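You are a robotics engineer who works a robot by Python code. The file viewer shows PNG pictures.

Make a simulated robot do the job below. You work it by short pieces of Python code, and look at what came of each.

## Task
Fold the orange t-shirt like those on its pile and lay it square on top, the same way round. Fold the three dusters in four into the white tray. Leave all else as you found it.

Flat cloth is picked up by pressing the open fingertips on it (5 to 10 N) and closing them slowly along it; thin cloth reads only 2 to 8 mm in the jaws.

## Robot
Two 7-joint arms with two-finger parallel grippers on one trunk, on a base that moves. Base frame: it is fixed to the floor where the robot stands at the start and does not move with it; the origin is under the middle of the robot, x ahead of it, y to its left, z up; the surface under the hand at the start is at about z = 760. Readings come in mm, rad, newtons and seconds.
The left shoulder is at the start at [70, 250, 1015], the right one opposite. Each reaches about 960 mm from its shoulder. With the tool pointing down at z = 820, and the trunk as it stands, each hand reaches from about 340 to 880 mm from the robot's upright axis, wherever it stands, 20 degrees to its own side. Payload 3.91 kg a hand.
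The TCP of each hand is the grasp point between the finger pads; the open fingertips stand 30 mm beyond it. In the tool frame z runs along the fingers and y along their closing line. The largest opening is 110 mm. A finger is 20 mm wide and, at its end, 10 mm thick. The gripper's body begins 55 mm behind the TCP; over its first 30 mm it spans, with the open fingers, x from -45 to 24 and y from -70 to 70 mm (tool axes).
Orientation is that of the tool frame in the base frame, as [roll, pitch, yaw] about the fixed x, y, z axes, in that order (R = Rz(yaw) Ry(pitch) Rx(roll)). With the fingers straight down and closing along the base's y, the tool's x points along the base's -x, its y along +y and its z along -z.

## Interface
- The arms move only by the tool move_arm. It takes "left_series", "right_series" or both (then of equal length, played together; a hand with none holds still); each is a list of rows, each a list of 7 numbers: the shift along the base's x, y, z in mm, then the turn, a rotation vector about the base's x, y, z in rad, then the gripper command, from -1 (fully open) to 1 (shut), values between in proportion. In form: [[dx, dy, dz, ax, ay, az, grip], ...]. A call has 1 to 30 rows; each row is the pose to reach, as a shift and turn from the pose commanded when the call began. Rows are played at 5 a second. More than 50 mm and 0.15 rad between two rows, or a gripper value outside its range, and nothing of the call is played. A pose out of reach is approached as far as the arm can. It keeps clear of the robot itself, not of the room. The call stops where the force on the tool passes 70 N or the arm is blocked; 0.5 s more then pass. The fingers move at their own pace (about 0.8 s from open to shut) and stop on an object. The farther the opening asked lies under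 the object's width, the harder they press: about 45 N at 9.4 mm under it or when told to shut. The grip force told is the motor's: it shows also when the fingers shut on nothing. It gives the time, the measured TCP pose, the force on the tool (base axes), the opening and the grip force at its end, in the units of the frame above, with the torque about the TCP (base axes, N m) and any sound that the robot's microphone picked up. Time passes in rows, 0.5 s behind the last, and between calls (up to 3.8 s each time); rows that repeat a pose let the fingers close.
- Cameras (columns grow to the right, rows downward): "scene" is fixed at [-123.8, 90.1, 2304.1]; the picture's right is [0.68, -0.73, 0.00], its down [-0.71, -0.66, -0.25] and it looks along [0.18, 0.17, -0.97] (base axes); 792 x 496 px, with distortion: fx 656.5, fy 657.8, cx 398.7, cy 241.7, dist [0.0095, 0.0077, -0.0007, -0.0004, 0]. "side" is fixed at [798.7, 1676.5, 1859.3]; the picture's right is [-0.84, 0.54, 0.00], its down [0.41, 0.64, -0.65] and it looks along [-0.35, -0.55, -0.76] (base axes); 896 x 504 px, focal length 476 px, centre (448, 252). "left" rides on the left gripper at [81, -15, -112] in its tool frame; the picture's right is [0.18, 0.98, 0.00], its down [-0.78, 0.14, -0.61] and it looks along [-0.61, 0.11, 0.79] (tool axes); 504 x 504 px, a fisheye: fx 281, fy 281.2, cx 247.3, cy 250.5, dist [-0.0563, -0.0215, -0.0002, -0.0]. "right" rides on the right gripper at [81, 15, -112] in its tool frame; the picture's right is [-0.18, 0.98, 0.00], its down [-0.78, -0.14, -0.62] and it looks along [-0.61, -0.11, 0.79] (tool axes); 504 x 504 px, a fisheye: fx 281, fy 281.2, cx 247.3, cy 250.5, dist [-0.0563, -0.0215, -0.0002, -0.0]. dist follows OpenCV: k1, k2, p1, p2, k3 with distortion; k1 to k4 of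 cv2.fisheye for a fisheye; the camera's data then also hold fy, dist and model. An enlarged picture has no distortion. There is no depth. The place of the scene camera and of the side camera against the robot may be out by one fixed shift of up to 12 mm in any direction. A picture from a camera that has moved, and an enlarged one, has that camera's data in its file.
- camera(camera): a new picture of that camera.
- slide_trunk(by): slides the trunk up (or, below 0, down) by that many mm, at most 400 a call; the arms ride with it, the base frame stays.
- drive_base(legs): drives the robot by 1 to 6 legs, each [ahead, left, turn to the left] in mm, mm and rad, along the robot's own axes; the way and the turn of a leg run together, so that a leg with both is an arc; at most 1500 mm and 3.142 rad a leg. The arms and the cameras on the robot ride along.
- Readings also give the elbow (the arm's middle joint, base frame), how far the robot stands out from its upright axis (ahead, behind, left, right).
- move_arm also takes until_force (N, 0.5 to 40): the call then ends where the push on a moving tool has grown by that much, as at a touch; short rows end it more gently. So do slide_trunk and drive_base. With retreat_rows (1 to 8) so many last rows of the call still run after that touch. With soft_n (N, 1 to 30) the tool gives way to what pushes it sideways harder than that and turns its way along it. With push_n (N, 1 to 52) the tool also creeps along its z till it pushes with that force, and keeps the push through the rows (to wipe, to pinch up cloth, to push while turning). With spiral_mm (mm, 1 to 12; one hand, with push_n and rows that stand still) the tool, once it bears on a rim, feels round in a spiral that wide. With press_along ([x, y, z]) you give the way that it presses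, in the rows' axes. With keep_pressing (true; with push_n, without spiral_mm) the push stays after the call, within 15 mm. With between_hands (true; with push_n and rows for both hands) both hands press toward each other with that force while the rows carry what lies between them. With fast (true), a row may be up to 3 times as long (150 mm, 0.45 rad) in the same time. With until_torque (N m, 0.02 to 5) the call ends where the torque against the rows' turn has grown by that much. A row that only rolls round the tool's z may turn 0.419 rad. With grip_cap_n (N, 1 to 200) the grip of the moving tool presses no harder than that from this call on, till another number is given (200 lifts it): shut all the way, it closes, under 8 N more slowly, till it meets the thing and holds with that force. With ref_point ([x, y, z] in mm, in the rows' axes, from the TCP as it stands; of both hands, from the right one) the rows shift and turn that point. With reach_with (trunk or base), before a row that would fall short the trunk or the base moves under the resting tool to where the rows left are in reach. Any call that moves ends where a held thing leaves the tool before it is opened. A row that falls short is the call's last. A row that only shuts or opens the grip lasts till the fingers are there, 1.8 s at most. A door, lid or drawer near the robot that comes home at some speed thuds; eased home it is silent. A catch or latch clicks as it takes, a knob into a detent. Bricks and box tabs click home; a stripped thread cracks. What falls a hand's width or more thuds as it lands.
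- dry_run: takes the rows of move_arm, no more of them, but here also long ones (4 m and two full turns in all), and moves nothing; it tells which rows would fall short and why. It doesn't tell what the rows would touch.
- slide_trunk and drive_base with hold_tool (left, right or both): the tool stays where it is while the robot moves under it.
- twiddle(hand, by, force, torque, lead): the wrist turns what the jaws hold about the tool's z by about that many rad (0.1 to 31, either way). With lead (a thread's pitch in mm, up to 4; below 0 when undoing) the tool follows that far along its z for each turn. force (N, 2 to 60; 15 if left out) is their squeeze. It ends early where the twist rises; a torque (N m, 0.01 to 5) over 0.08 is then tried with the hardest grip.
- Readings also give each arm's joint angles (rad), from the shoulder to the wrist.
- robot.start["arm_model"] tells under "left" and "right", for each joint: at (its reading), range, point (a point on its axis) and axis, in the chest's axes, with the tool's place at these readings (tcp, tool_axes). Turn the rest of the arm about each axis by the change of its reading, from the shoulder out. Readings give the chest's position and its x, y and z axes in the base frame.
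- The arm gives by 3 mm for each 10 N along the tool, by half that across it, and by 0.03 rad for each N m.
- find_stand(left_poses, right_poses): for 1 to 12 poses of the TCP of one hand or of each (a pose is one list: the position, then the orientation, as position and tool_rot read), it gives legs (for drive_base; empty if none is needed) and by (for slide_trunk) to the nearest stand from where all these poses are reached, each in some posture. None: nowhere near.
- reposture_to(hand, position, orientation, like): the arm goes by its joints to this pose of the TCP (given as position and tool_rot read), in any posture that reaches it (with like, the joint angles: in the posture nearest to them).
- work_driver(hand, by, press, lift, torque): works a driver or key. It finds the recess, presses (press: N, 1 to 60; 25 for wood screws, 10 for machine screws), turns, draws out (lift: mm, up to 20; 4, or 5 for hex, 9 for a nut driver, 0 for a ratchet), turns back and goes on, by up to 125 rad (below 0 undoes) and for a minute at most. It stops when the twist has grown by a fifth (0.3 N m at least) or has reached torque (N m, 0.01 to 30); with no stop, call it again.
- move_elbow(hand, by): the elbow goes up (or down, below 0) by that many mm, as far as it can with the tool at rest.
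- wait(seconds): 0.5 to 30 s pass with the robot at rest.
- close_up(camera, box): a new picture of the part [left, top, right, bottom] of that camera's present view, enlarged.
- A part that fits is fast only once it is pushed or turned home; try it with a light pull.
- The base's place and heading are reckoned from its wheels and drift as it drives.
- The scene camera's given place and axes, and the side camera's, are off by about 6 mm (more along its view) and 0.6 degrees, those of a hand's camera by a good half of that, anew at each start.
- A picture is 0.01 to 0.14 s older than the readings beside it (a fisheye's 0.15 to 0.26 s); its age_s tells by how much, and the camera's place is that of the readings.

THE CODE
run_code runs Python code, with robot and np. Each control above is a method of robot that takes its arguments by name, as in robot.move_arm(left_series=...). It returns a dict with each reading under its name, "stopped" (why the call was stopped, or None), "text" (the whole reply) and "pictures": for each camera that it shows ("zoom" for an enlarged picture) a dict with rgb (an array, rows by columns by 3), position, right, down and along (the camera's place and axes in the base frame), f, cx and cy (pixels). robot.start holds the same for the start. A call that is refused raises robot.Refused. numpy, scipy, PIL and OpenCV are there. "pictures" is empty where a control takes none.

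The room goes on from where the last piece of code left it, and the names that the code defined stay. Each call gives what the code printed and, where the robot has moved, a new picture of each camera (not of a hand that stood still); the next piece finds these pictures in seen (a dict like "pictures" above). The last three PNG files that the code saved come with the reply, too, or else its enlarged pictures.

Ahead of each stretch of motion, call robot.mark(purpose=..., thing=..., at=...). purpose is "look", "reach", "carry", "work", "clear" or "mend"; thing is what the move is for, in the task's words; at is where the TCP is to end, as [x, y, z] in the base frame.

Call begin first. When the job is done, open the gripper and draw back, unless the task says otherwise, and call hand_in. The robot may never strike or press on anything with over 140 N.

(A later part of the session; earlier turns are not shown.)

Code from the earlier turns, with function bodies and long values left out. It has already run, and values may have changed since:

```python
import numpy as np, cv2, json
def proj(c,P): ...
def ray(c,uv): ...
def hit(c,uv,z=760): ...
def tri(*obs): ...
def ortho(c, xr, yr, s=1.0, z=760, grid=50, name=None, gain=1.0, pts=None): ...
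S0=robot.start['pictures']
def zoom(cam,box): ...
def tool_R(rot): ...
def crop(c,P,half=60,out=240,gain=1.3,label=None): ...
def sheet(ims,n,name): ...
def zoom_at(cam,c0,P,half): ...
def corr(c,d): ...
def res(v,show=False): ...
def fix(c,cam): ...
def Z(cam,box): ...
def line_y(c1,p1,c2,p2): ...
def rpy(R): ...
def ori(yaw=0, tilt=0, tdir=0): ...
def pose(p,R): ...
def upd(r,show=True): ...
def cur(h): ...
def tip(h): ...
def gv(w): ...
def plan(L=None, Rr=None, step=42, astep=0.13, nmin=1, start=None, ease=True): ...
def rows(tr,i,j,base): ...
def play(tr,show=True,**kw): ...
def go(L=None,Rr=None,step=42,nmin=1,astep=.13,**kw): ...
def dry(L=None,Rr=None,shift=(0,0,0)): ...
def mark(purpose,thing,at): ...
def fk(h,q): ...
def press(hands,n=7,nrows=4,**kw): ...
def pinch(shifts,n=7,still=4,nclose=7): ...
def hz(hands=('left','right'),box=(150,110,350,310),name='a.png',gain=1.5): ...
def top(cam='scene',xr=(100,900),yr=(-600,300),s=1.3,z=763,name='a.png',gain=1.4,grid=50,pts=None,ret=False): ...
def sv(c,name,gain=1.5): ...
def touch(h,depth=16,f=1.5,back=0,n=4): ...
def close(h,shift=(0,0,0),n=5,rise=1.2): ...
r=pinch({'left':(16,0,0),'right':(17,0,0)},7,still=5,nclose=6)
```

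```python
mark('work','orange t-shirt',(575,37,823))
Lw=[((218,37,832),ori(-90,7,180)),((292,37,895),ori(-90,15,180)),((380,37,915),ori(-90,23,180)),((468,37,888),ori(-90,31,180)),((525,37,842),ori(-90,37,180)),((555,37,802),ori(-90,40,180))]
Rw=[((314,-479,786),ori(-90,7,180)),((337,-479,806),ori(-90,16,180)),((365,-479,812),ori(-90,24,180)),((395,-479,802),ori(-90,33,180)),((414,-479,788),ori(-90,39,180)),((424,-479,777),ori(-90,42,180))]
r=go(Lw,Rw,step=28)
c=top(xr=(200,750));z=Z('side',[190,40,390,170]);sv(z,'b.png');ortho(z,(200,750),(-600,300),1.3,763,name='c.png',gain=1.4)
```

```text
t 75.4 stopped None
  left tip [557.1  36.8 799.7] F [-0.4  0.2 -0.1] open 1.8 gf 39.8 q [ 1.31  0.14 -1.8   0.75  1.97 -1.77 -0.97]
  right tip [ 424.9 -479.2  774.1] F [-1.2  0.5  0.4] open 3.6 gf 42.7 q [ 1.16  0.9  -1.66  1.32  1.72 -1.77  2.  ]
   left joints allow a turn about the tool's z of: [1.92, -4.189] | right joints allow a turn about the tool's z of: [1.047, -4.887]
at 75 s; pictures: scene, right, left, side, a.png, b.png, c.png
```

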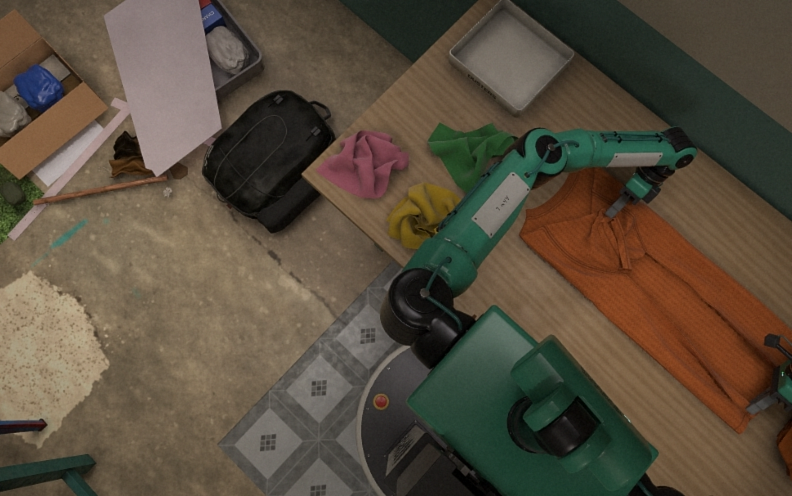

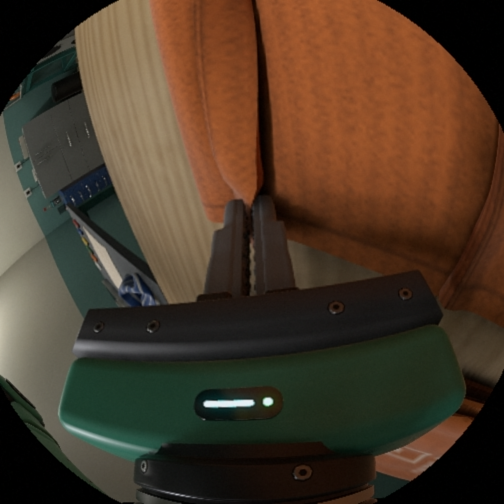

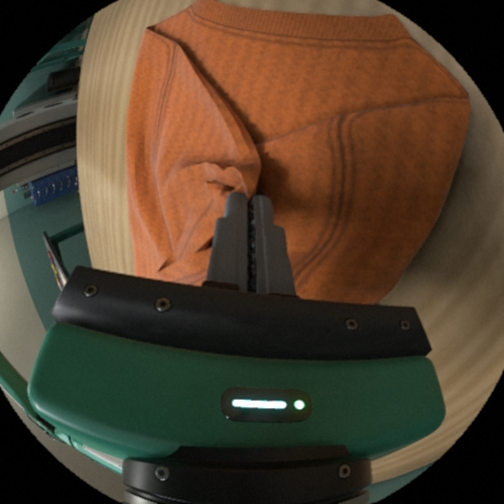

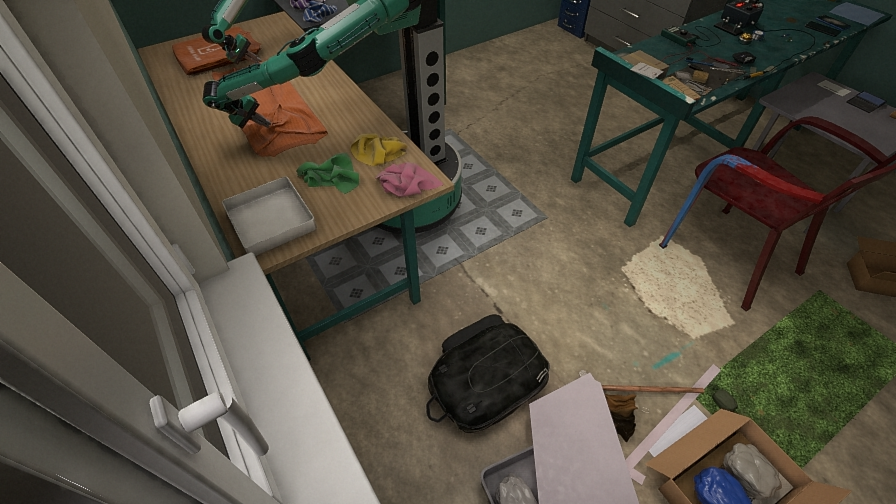

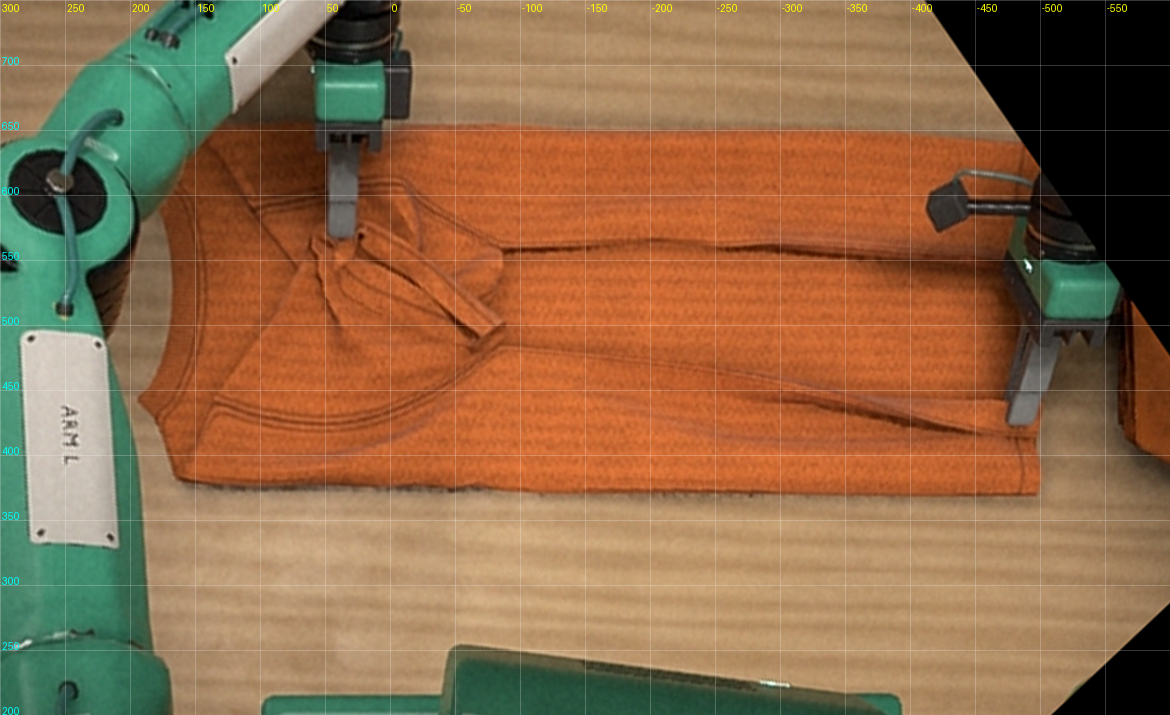

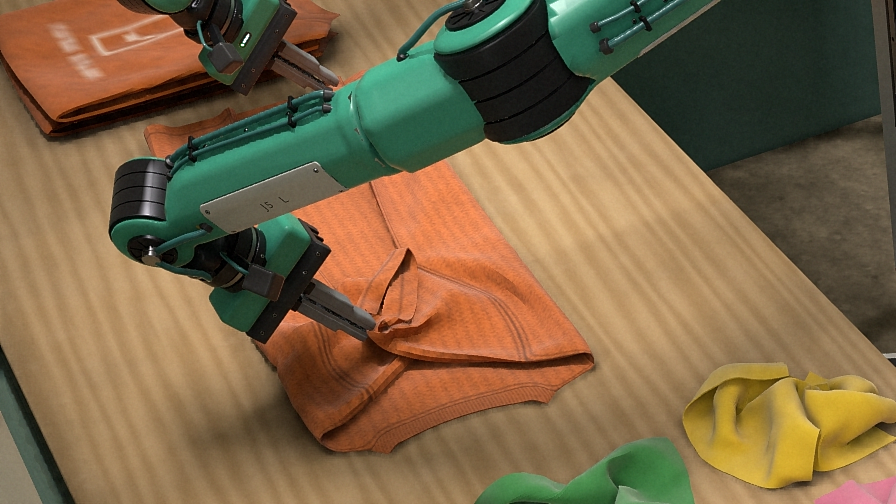

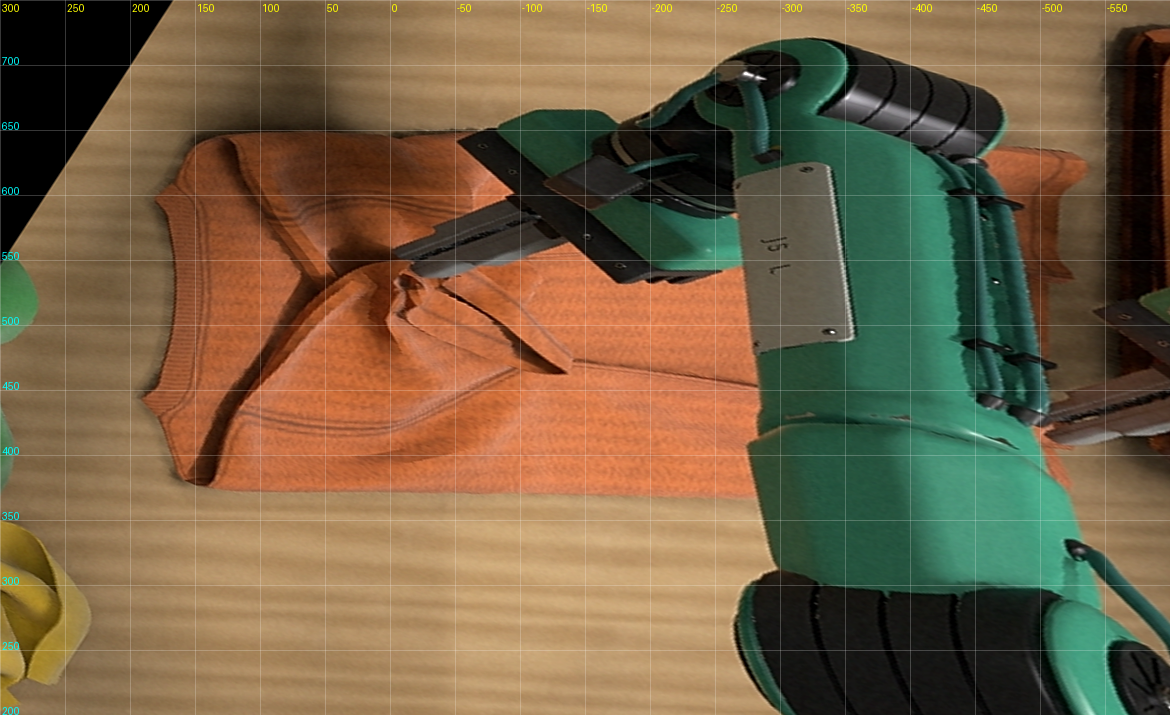

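```python
mark('clear','orange t-shirt',(590,37,870))
r=go([((562,37,783),ori(-90,40,180),0),((566,37,786),None,22),((585,37,806),ori(-90,34,180),32),((590,30,860),ori(-90,10,180),40)],
     [((426,-479,774),None,2),((434,-479,780),None,24),((456,-479,796),ori(-90,40,180),36),((500,-470,860),ori(-90,10,180),40)],step=25,nmin=10)
c=top(xr=(300,750));z=Z('side',[200,50,360,165]);sv(z,'b.png')
```

```text
t 78.0 stopped None
  left tip [589.5  30.2 859.7] F [0.  0.2 0.2] open 40.0 gf 0.1 q [ 1.51  0.34 -1.84  1.29  1.74 -1.38 -0.66]
  right tip [ 500.  -470.3  859.2] F [-0.2 -0.7 -0.1] open 39.2 gf 0.0 q [ 1.3   1.08 -1.56  1.64  1.52 -1.51  2.14]
   left joints allow a turn about the tool's z of: [2.269, -3.665] | right joints allow a turn about the tool's z of: [0.873, -5.061]
at 78 s; pictures: scene, right, left, side, a.png, b.png
```

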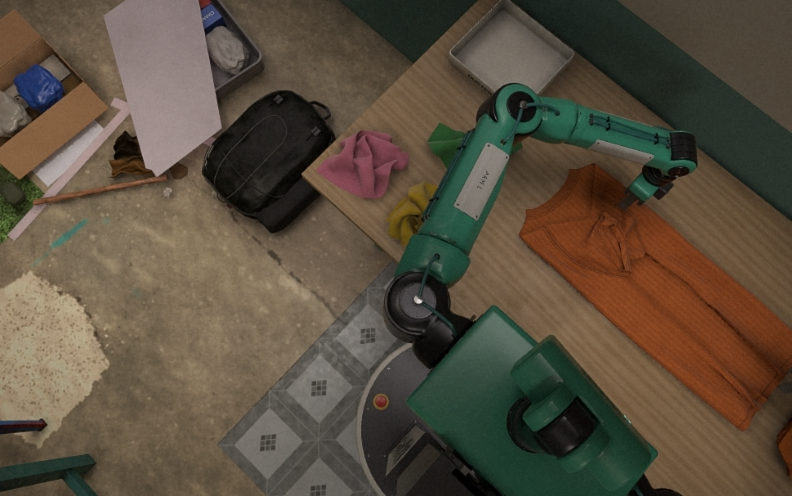

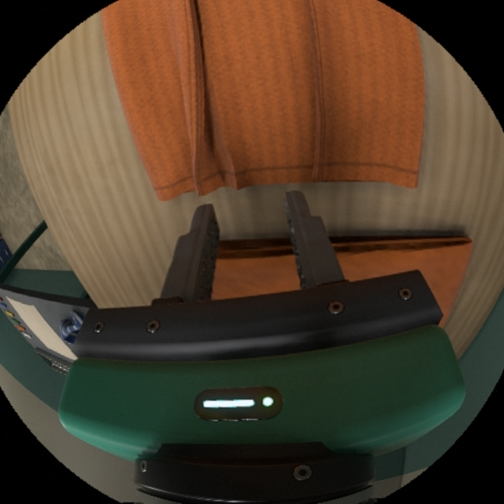

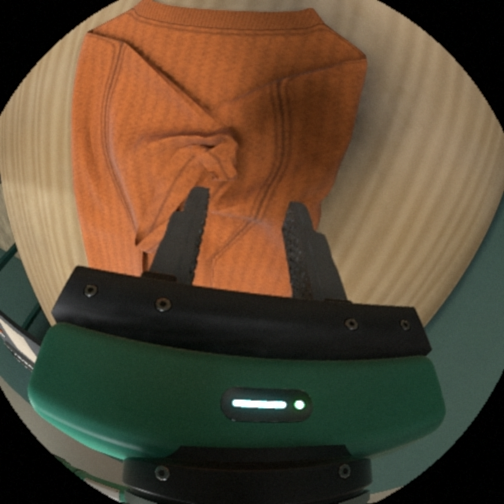

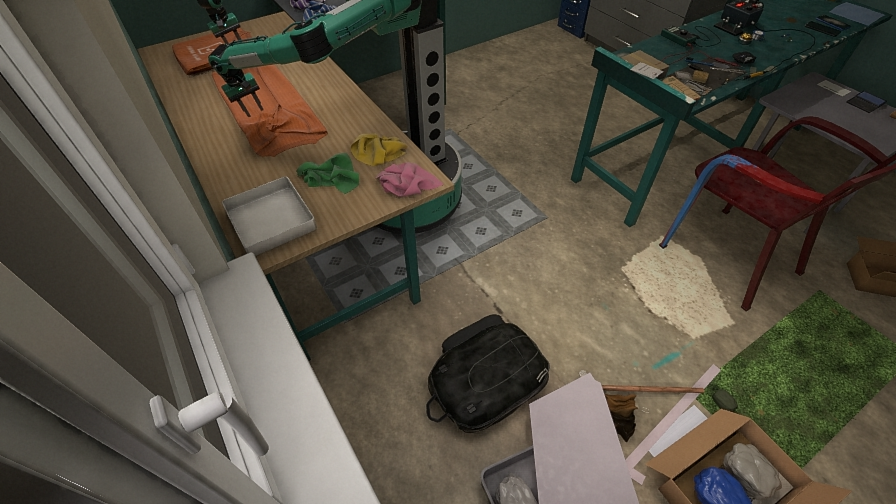

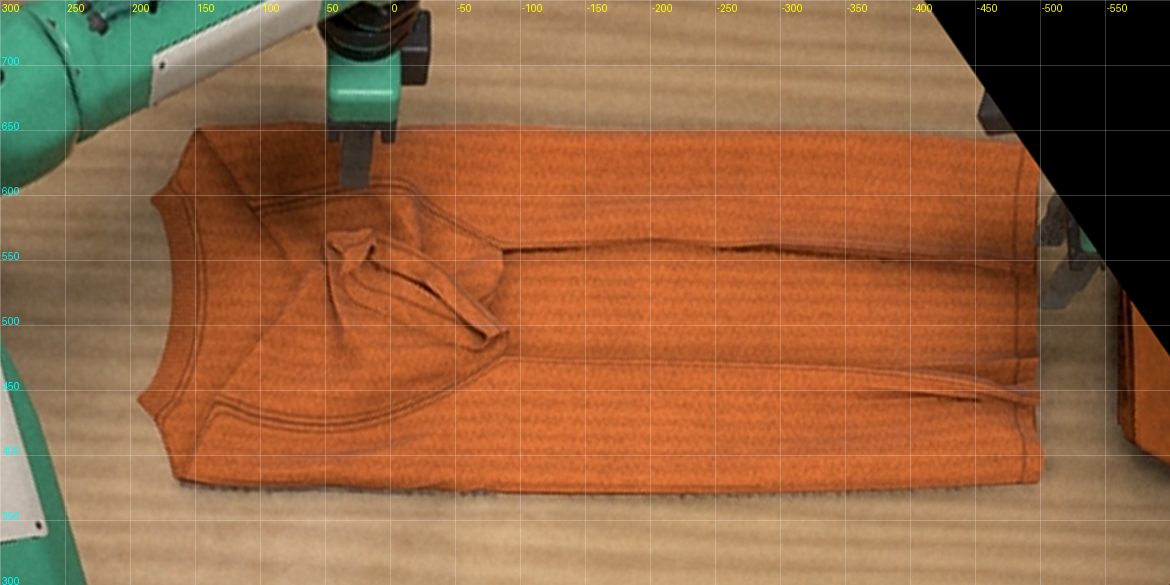

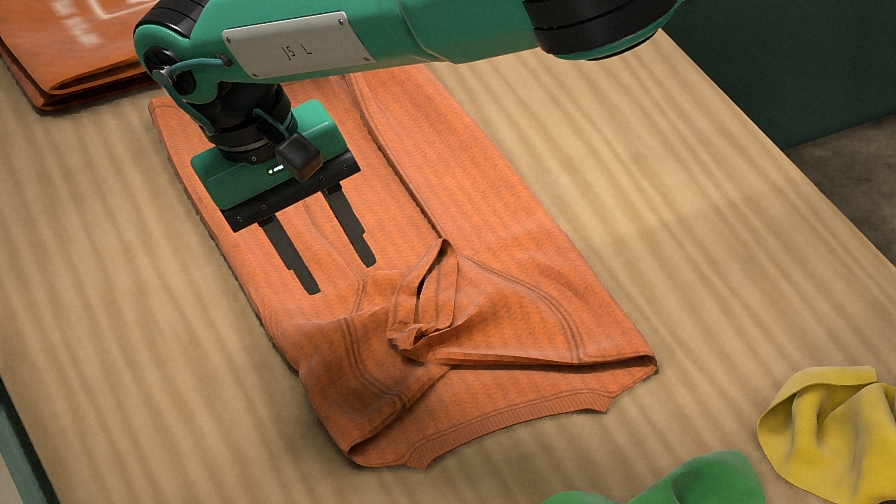

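```python
z1=Z('side',[245,100,325,145]);sv(z1,'a.png')
z3=Z('scene',[570,195,670,280]);sv(z3,'b.png',1.7)
z2=zoom('left',[110,80,330,280]);sv(z2,'c.png',1.5)
```

```text
at 78 s; pictures: a.png, b.png, c.png
```

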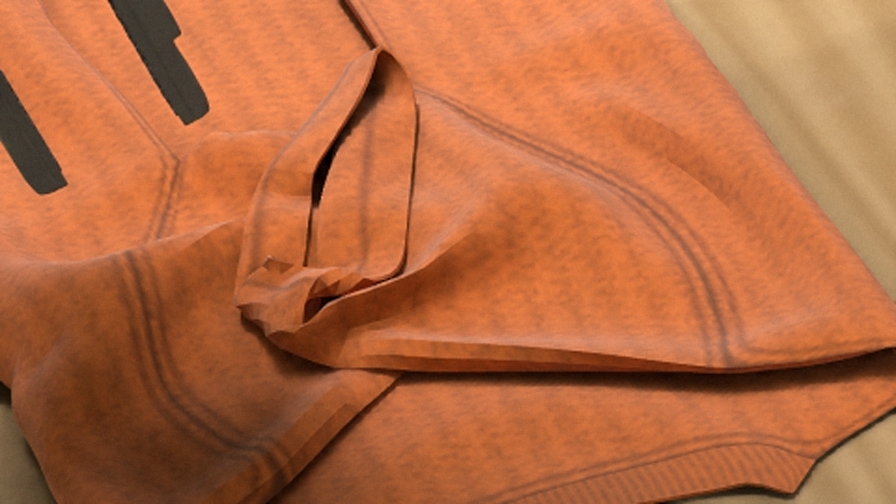

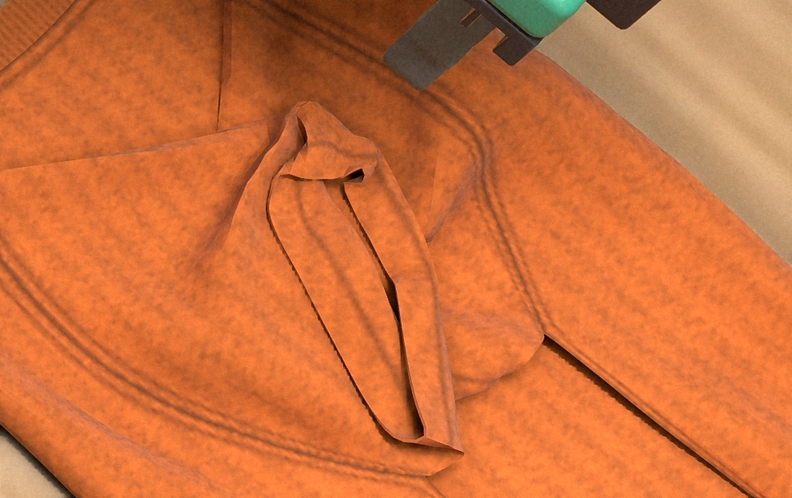

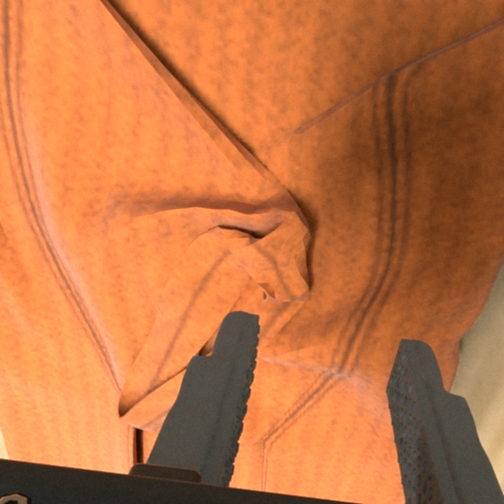

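```python
print(tri((z1,(270,258)),(z3,(362,172))))
print(tri((z1,(377,48)),(z3,(425,437))))
print(tri((z1,(125,250)),(z3,(480,135))))
print(tri((z1,(278,332)),(z3,(305,103))))
```

```text
(array([549.38296384,  12.9626422 , 790.80137069]), [0.776185598589086, 0.7761855985891092])
(array([477.22705258, -73.87576707, 799.37608377]), [1.2429163521167876, 1.2429163521167854])
(array([591.12260508, -11.45567514, 796.03427906]), [0.4214777639253236, 0.4214777639255611])
(array([559.52467722,  47.92695643, 785.59893622]), [1.5712843603942683, 1.571284360394248])
at 78 s; pictures: none, as the robot has not moved
```

```python
mark('work','orange t-shirt',(540,-36,803))
r=go([((545,-30,825),ori(-66),106),((540,-36,773),ori(-64),106),((538,-40,830),ori(-55),90),((440,-170,880),ori(-10),44)],[((530,-440,870),ori(-70),40),((560,-410,880),ori(-45),40),((585,-370,880),ori(-20),40),((612,-330,880),ori(0),38)],step=32)
z=Z('side',[200,50,360,165]);sv(z,'b.png')
print(robot.start['stands out'],r['stands out'])
z=Z('side',[260,0,480,124]);sv(z,'c.png',2.0)
```

```text
t 82.7 stopped None
  left tip [ 439.6 -170.3  880.2] F [0.1 0.  0.1] open 43.9 gf 0.0 q [ 1.55  0.04 -1.84  1.62  1.53 -1.3   1.41]
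  right tip [ 611.7 -329.3  880.6] F [ 2.1 -5.6 -1.5] open 39.2 gf 0.0 q [ 1.39  0.74 -1.58  1.48  1.44 -1.42  0.76]
   left joints allow a turn about the tool's z of: [4.363, -1.571] | right joints allow a turn about the tool's z of: [2.269, -3.665]
[650.0, 290.0, 720.0, 350.0] [720.0, 290.0, 320.0, 580.0]
at 83 s; pictures: scene, right, left, side, b.png, c.png
```

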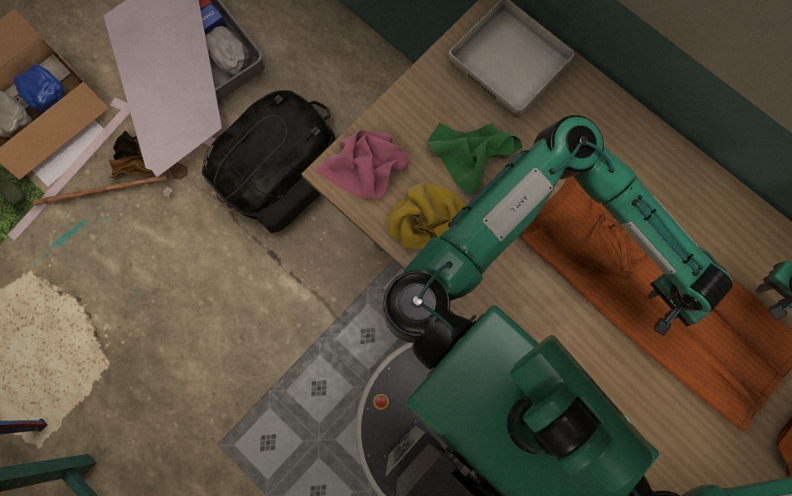

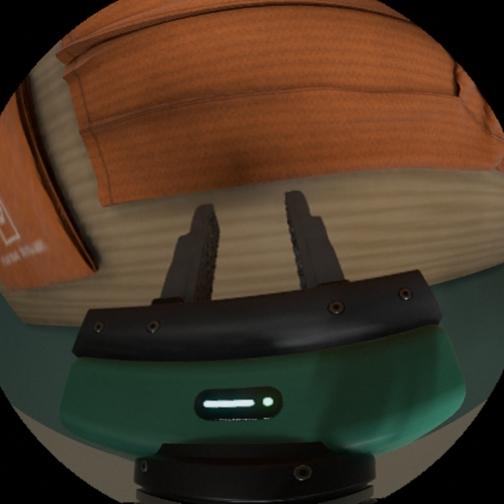

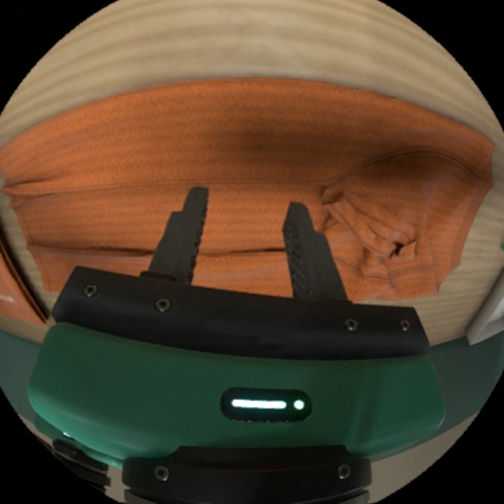

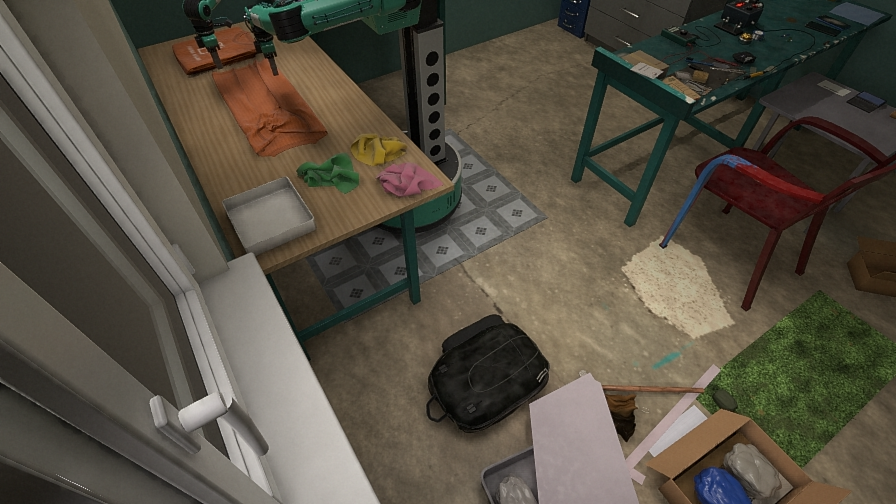

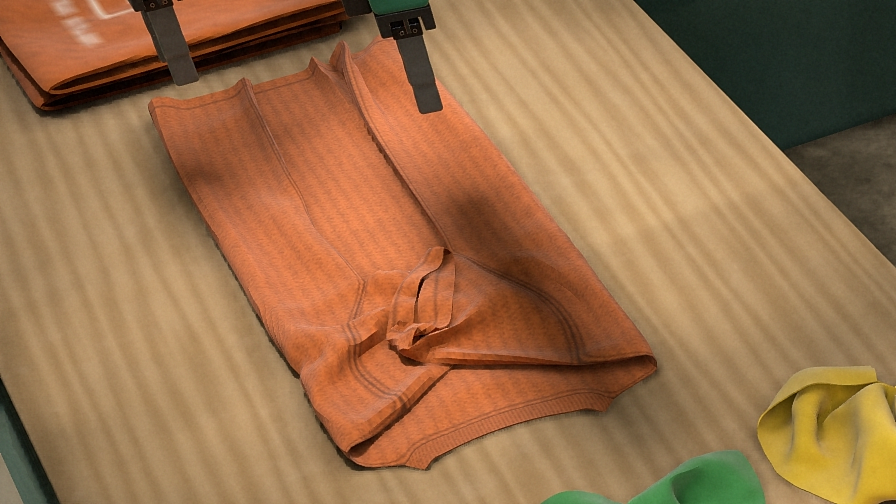

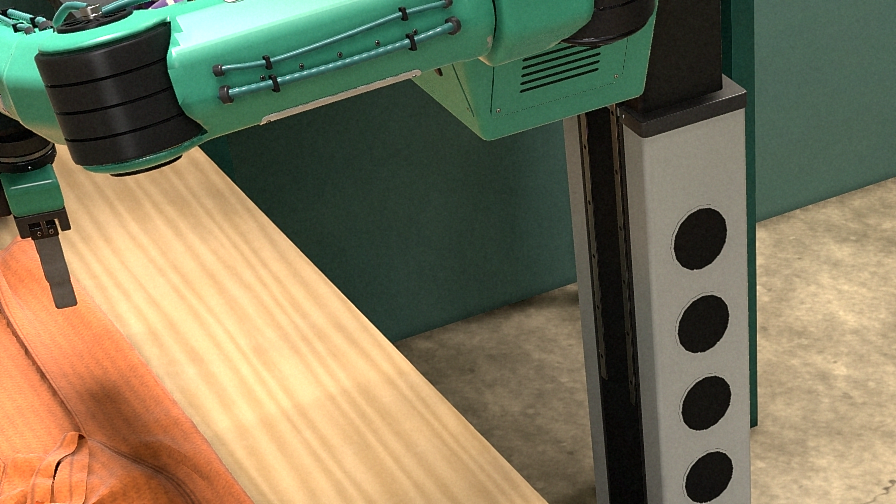

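```python
print([hit(z,p,0).round() for p in[(395,342),(575,285),(755,428),(757,222),(895,177)]])
sc=fix(S0['side'],'side')
Lw=[((410,-330,870),ori(0)),((405,-468,815),ori(0)),((405,-468,763),ori(0)),((405,-420,860),ori(0,8,-90)),((405,-330,950),ori(0,16,-90))]
Rw=[((612,-400,870),ori(0)),((617,-468,815),ori(0)),((617,-468,763),ori(0)),((617,-420,860),ori(0,8,-90)),((617,-330,950),ori(0,16,-90))]
for sh in[(40,-210,0),(40,-260,0)]: d=dry(Lw,Rw,shift=np.array(sh))
Lw=[((405,20,950),ori(0,16,-90)),((405,70,870),ori(0,34,-90)),((405,99,790),ori(0,42,-90)),((405,130,820),ori(0,35,-90))]
Rw=[((617,20,950),ori(0,16,-90)),((617,70,870),ori(0,34,-90)),((617,99,790),ori(0,42,-90)),((617,130,820),ori(0,35,-90))]
for sh in[(40,140,0),(40,100,0)]: d=dry(Lw,Rw,shift=np.array(sh))
```

```text
[array([ -338., -1334.,     0.]), array([ -702., -1329.,     0.]), array([-730., -755.,    0.]), array([-1109., -1340.,     0.]), array([-1434., -1340.,     0.])]
every row is in reach
every row is in reach
every row is in reach
right hand would fall short: row 3, 4 (row 3: the arm would meet the robot's body; short by 13.0 mm and 0.017 rad; the last pose is in reach with the trunk moved by -200.0 mm; with reach_with the robot looks for a place from which the rows are in reach)
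at 83 s; pictures: scene, side
```

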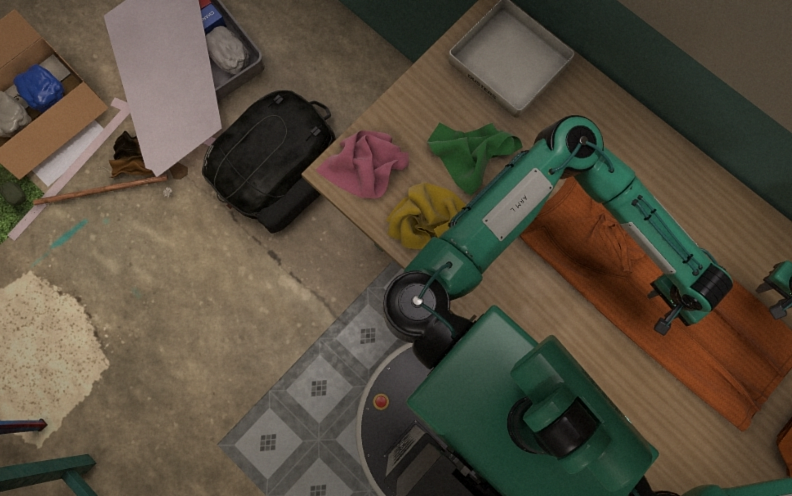

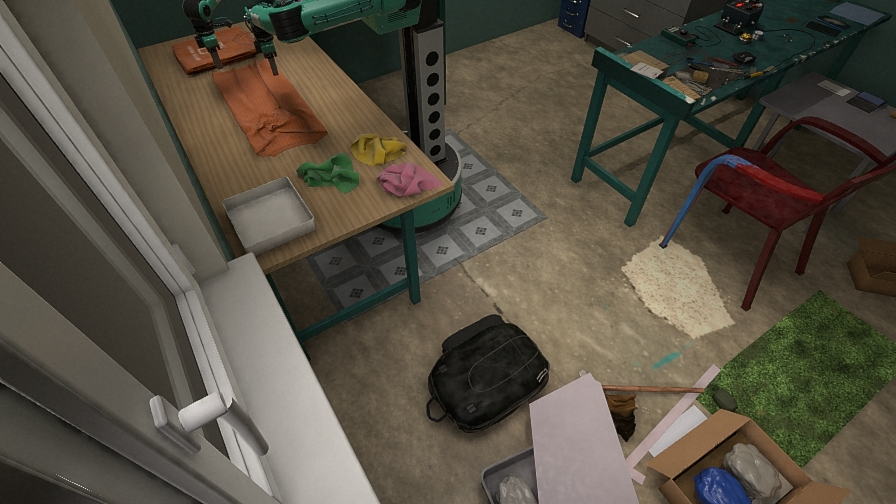

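```python
mark('reach','orange t-shirt',(617,-468,845))
r=upd(robot.drive_base(legs=[[38,-210,0]]));print(r['robot x, y, heading'])
r=go([((405,-468,820),ori(0),38)],[((617,-468,820),ori(0),38)])
```

```text
t 84.9 stopped None
  left tip [ 478.  -379.8  880.1] F [0. 0. 0.] open 43.9 gf 0.2 q [ 1.55  0.04 -1.84  1.62  1.53 -1.3   1.41]
  right tip [ 650.  -540.3  880.2] F [ 2.1 -5.7 -1.5] open 39.2 gf 0.1 q [ 1.39  0.74 -1.58  1.48  1.44 -1.42  0.76]
[-8.7, -268.9, 0.002]
t 86.3 stopped None
  left tip [ 404.6 -468.   820. ] F [ 0.  -0.1 -0.4] open 37.8 gf 0.0 q [ 1.43 -0.2  -1.9   1.51  1.44 -1.27  1.74]
  right tip [ 616.9 -467.4  820. ] F [ 1.8 -6.  -1.2] open 39.2 gf 0.1 q [ 1.29  0.64 -1.61  1.54  1.34 -1.36  0.93]
   left joints allow a turn about the tool's z of: [4.712, -1.222] | right joints allow a turn about the tool's z of: [2.094, -3.84]
at 86 s; pictures: scene, right, left, side
```

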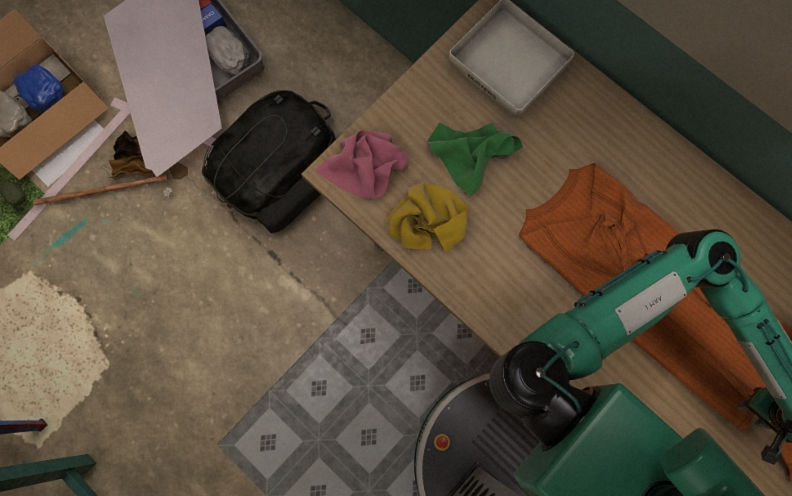

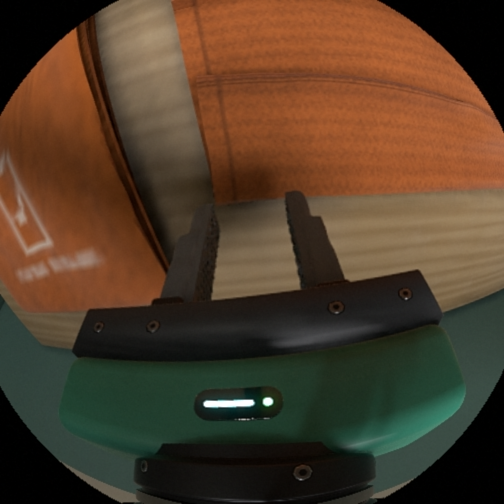

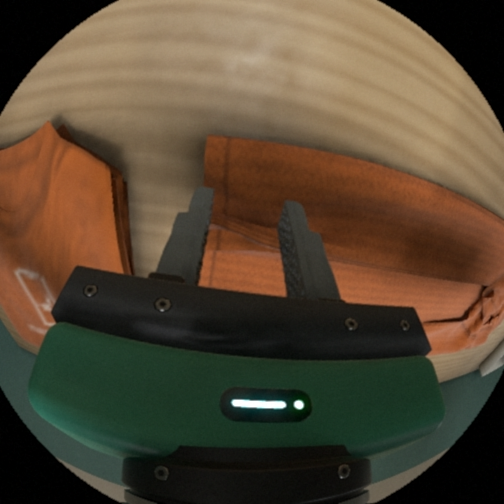

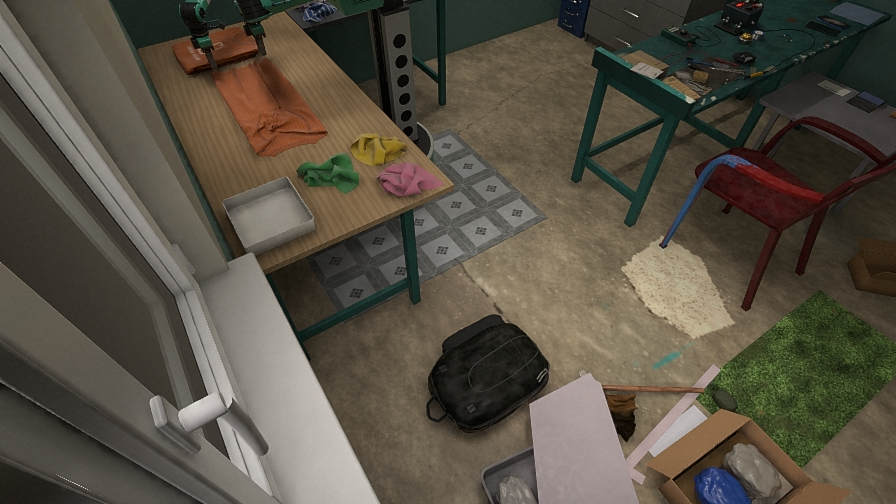

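```python
ortho(seen['left'],(330,560),(-560,-340),2.5,z=765,name='a.png',gain=1.1)
ortho(seen['right'],(500,730),(-600,-340),2.5,z=765,name='b.png',gain=1.4)
```

```text
at 86 s; pictures: a.png, b.png
```

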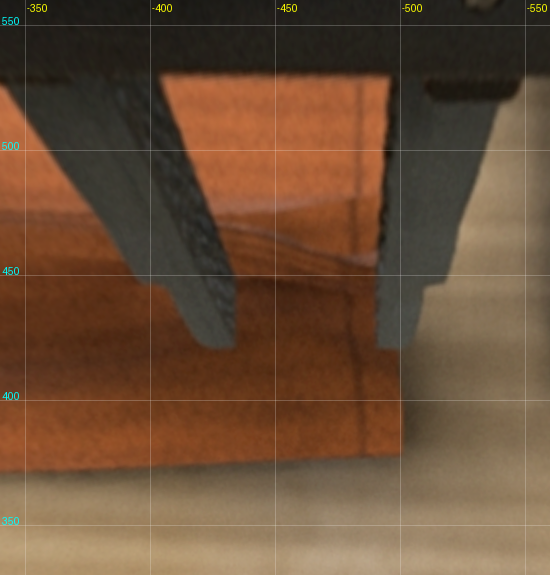

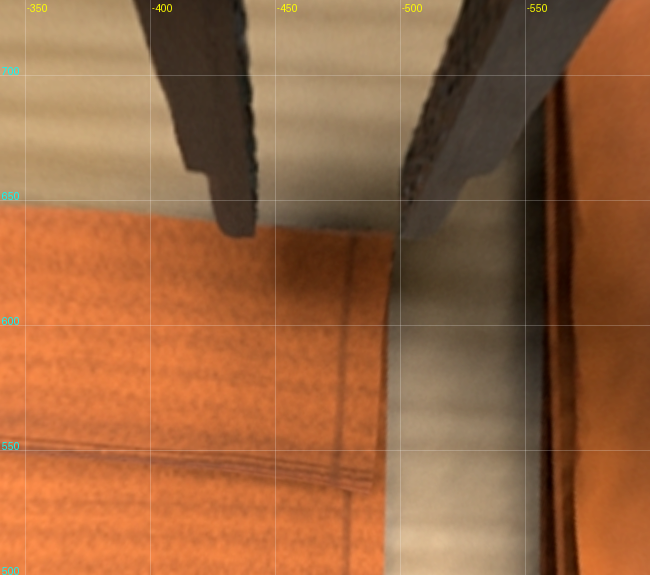

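```python
mark('reach','orange t-shirt',(609,-447,795))
r=go([((407,-468,768),None,40)],[((609,-463,768),None,40)],step=22)
r=pinch({'left':(0,17,0),'right':(0,17,0)},8,still=5,nclose=6)
hz()
```

```text
t 87.5 stopped None
  left tip [ 407.3 -468.4  768.8] F [0.3 0.3 1.7] open 40.0 gf 0.2 q [ 1.36 -0.22 -1.96  1.43  1.39 -1.21  1.72]
  right tip [ 608.8 -463.8  768.1] F [ 1.8 -5.5 -1.4] open 39.2 gf 0.0 q [ 1.23  0.61 -1.65  1.49  1.3  -1.28  0.94]
   left joints allow a turn about the tool's z of: [4.712, -1.745] | right joints allow a turn about the tool's z of: [2.094, -3.84]
t 90.4 stopped None
  left tip [ 406.5 -452.1  765.1] F [ 0.1 -2.2  6.7] open 2.2 gf 32.6 q [ 1.35 -0.18 -1.97  1.47  1.38 -1.2   1.73]
  right tip [ 609.3 -447.8  762.1] F [ 1.  -8.3  9.6] open 4.0 gf 35.1 q [ 1.22  0.58 -1.65  1.47  1.29 -1.28  0.95]
   left joints allow a turn about the tool's z of: [4.712, -1.745] | right joints allow a turn about the tool's z of: [2.094, -3.84]
at 90 s; pictures: scene, right, left, side, a.png
```

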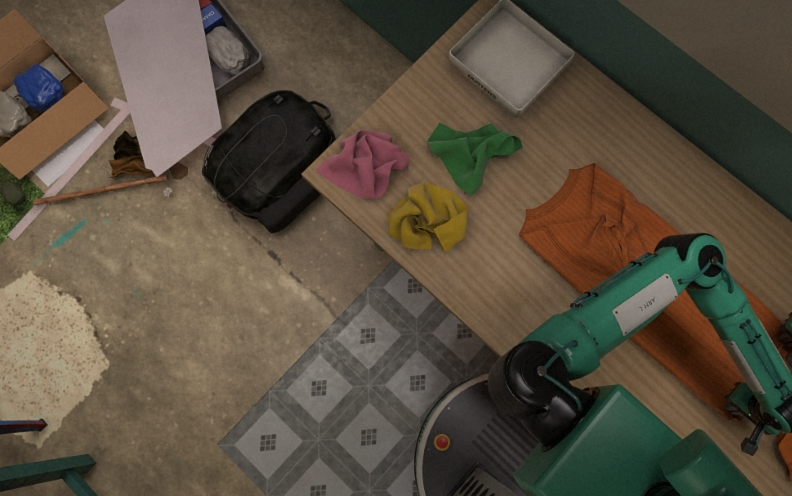

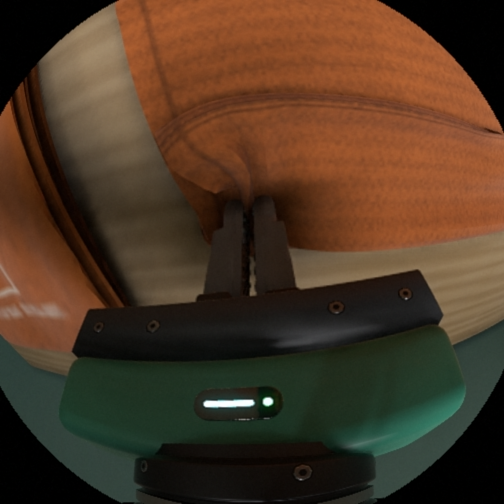

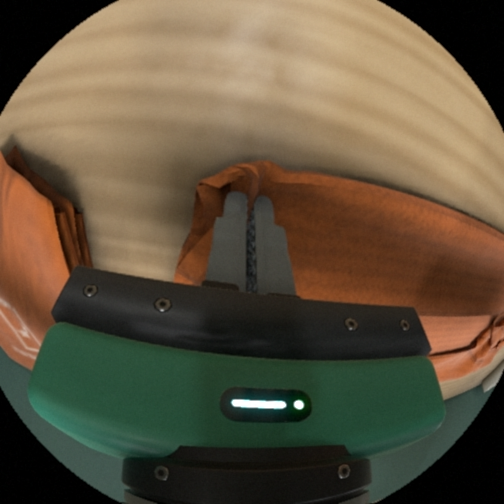

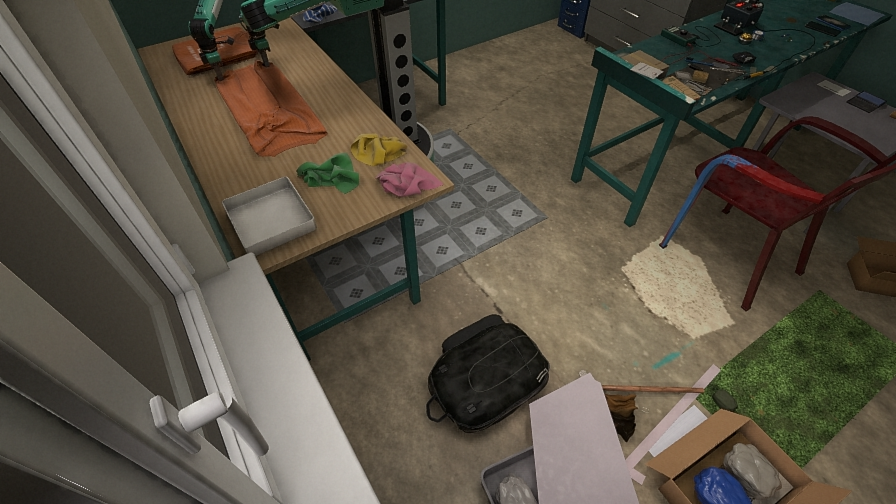

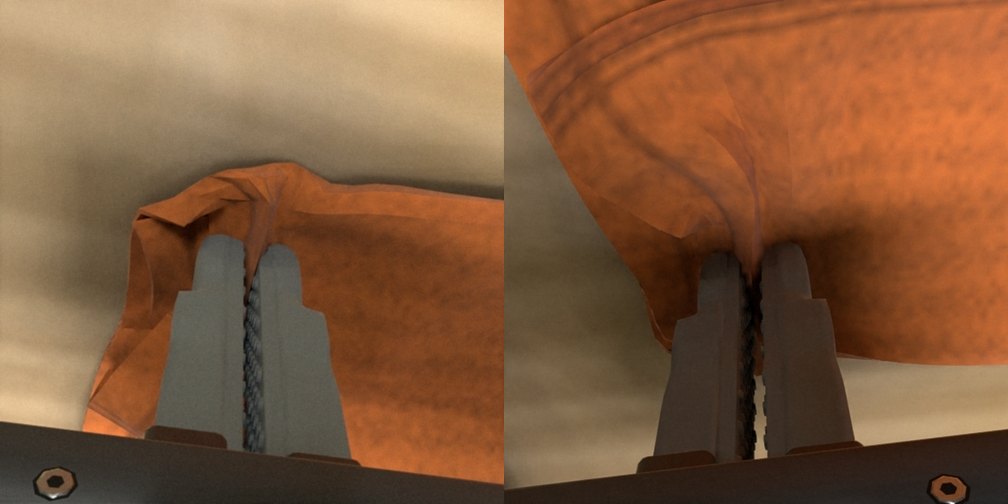

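```python
mark('work','orange t-shirt',(615,-410,885))
r=go([((405,-442,805),ori(0,4,-90)),((402,-415,860),ori(0,9,-90))],[((611,-438,805),ori(0,4,-90)),((614,-411,860),ori(0,9,-90))],step=25)
z=Z('side',[190,25,330,125]);sv(z,'a.png')
```

```text
t 91.9 stopped None
  left tip [ 403.  -414.   857.4] F [ 0.4 -0.3 -0.2] open 2.2 gf 32.0 q [ 1.48  0.03 -1.85  1.79  1.37 -1.17  1.8 ]
  right tip [ 613.6 -409.7  855.5] F [ 1.5 -5.5 -1.4] open 3.6 gf 34.6 q [ 1.38  0.48 -1.66  1.52  1.33 -1.52  1.08]
   left joints allow a turn about the tool's z of: [4.712, -1.222] | right joints allow a turn about the tool's z of: [1.92, -4.014]
at 92 s; pictures: scene, right, left, side, a.png
```

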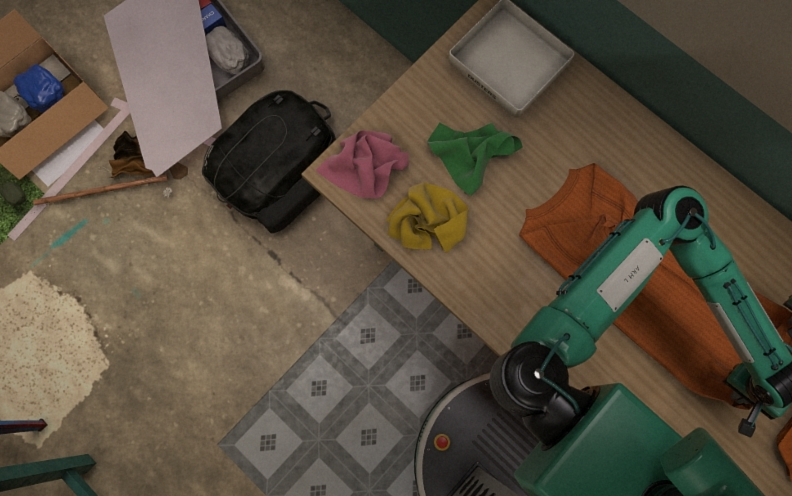

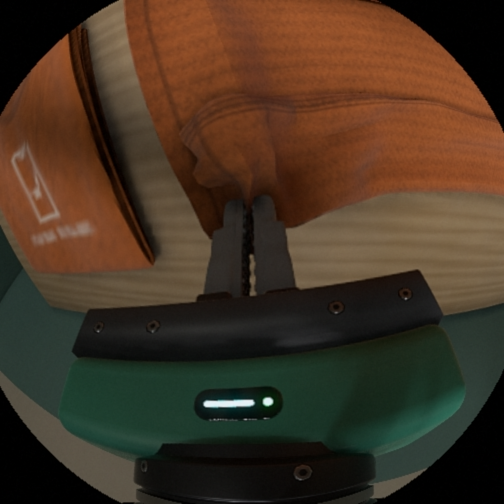

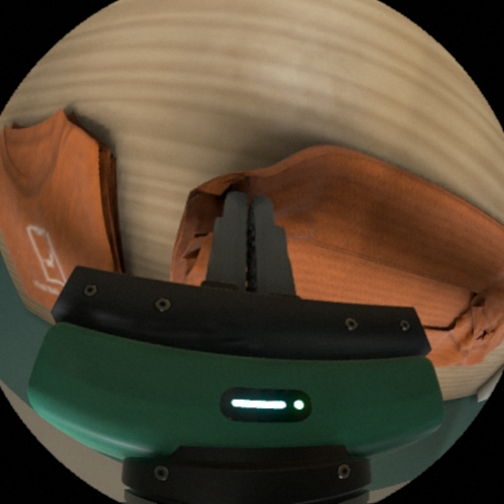

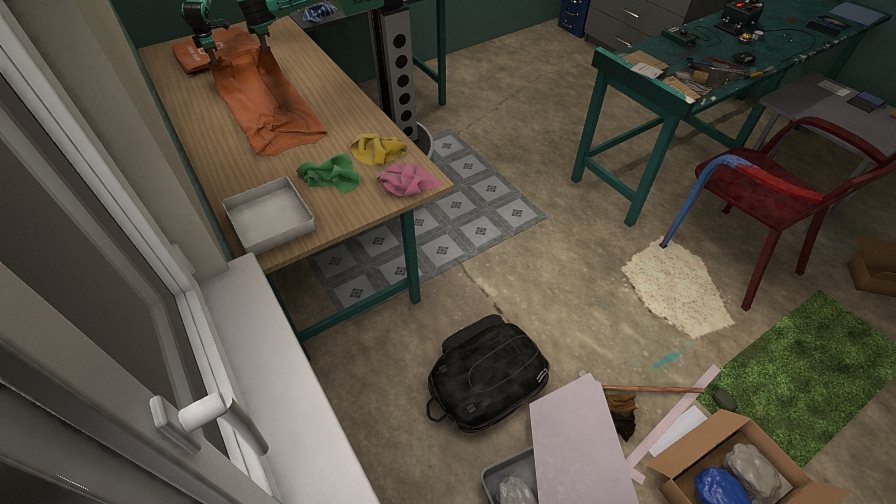

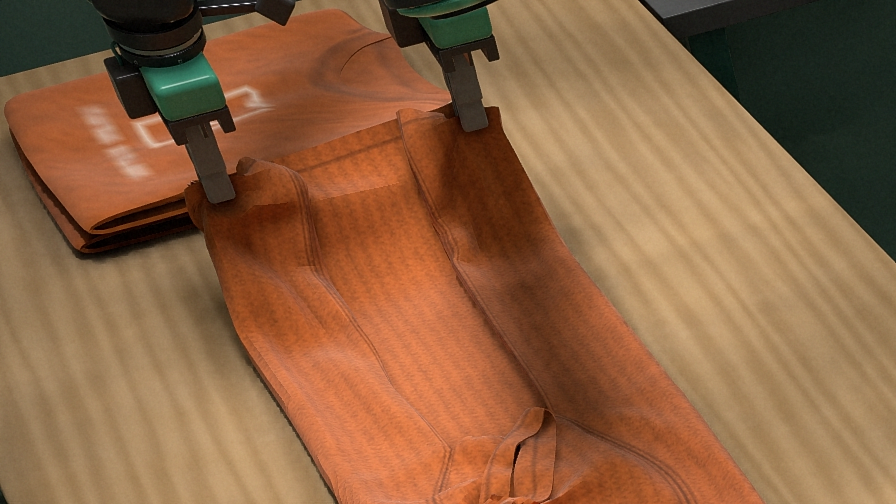

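```python
mark('work','orange t-shirt',(620,100,835))
r=go([((402,-375,915),ori(0,14,-90)),((403,-325,955),ori(0,19,-90))],[((615,-371,915),ori(0,14,-90)),((616,-321,955),ori(0,19,-90))],step=30)
r=upd(robot.drive_base(legs=[[0,350,0]]));print(r['robot x, y, heading'])
z=Z('side',[190,40,390,170]);sv(z,'a.png')
```

```text
t 94.1 stopped None
  left tip [ 403.1 -324.2  954.8] F [ 0.5 -0.1 -0.2] open 2.2 gf 31.8 q [ 1.58  0.39 -1.72  2.11  1.43 -1.11  1.75]
  right tip [ 615.9 -319.7  954.9] F [ 1.1 -5.1 -1.3] open 3.6 gf 34.3 q [ 1.52  0.21 -1.62  1.4   1.4  -1.8   1.17]
   left joints allow a turn about the tool's z of: [4.712, -1.222] | right joints allow a turn about the tool's z of: [1.92, -4.014]
t 96.5 stopped None
  left tip [400.6   6.5 955.2] F [-0.1 -0.2 -0.2] open 2.2 gf 31.6 q [ 1.58  0.39 -1.72  2.11  1.43 -1.11  1.75]
  right tip [614.1   9.4 954.7] F [ 1.2 -5.2 -1.2] open 3.6 gf 35.0 q [ 1.52  0.21 -1.62  1.39  1.4  -1.8   1.17]
[-13.4, 64.9, -0.007]
at 97 s; pictures: scene, right, left, side, a.png
```

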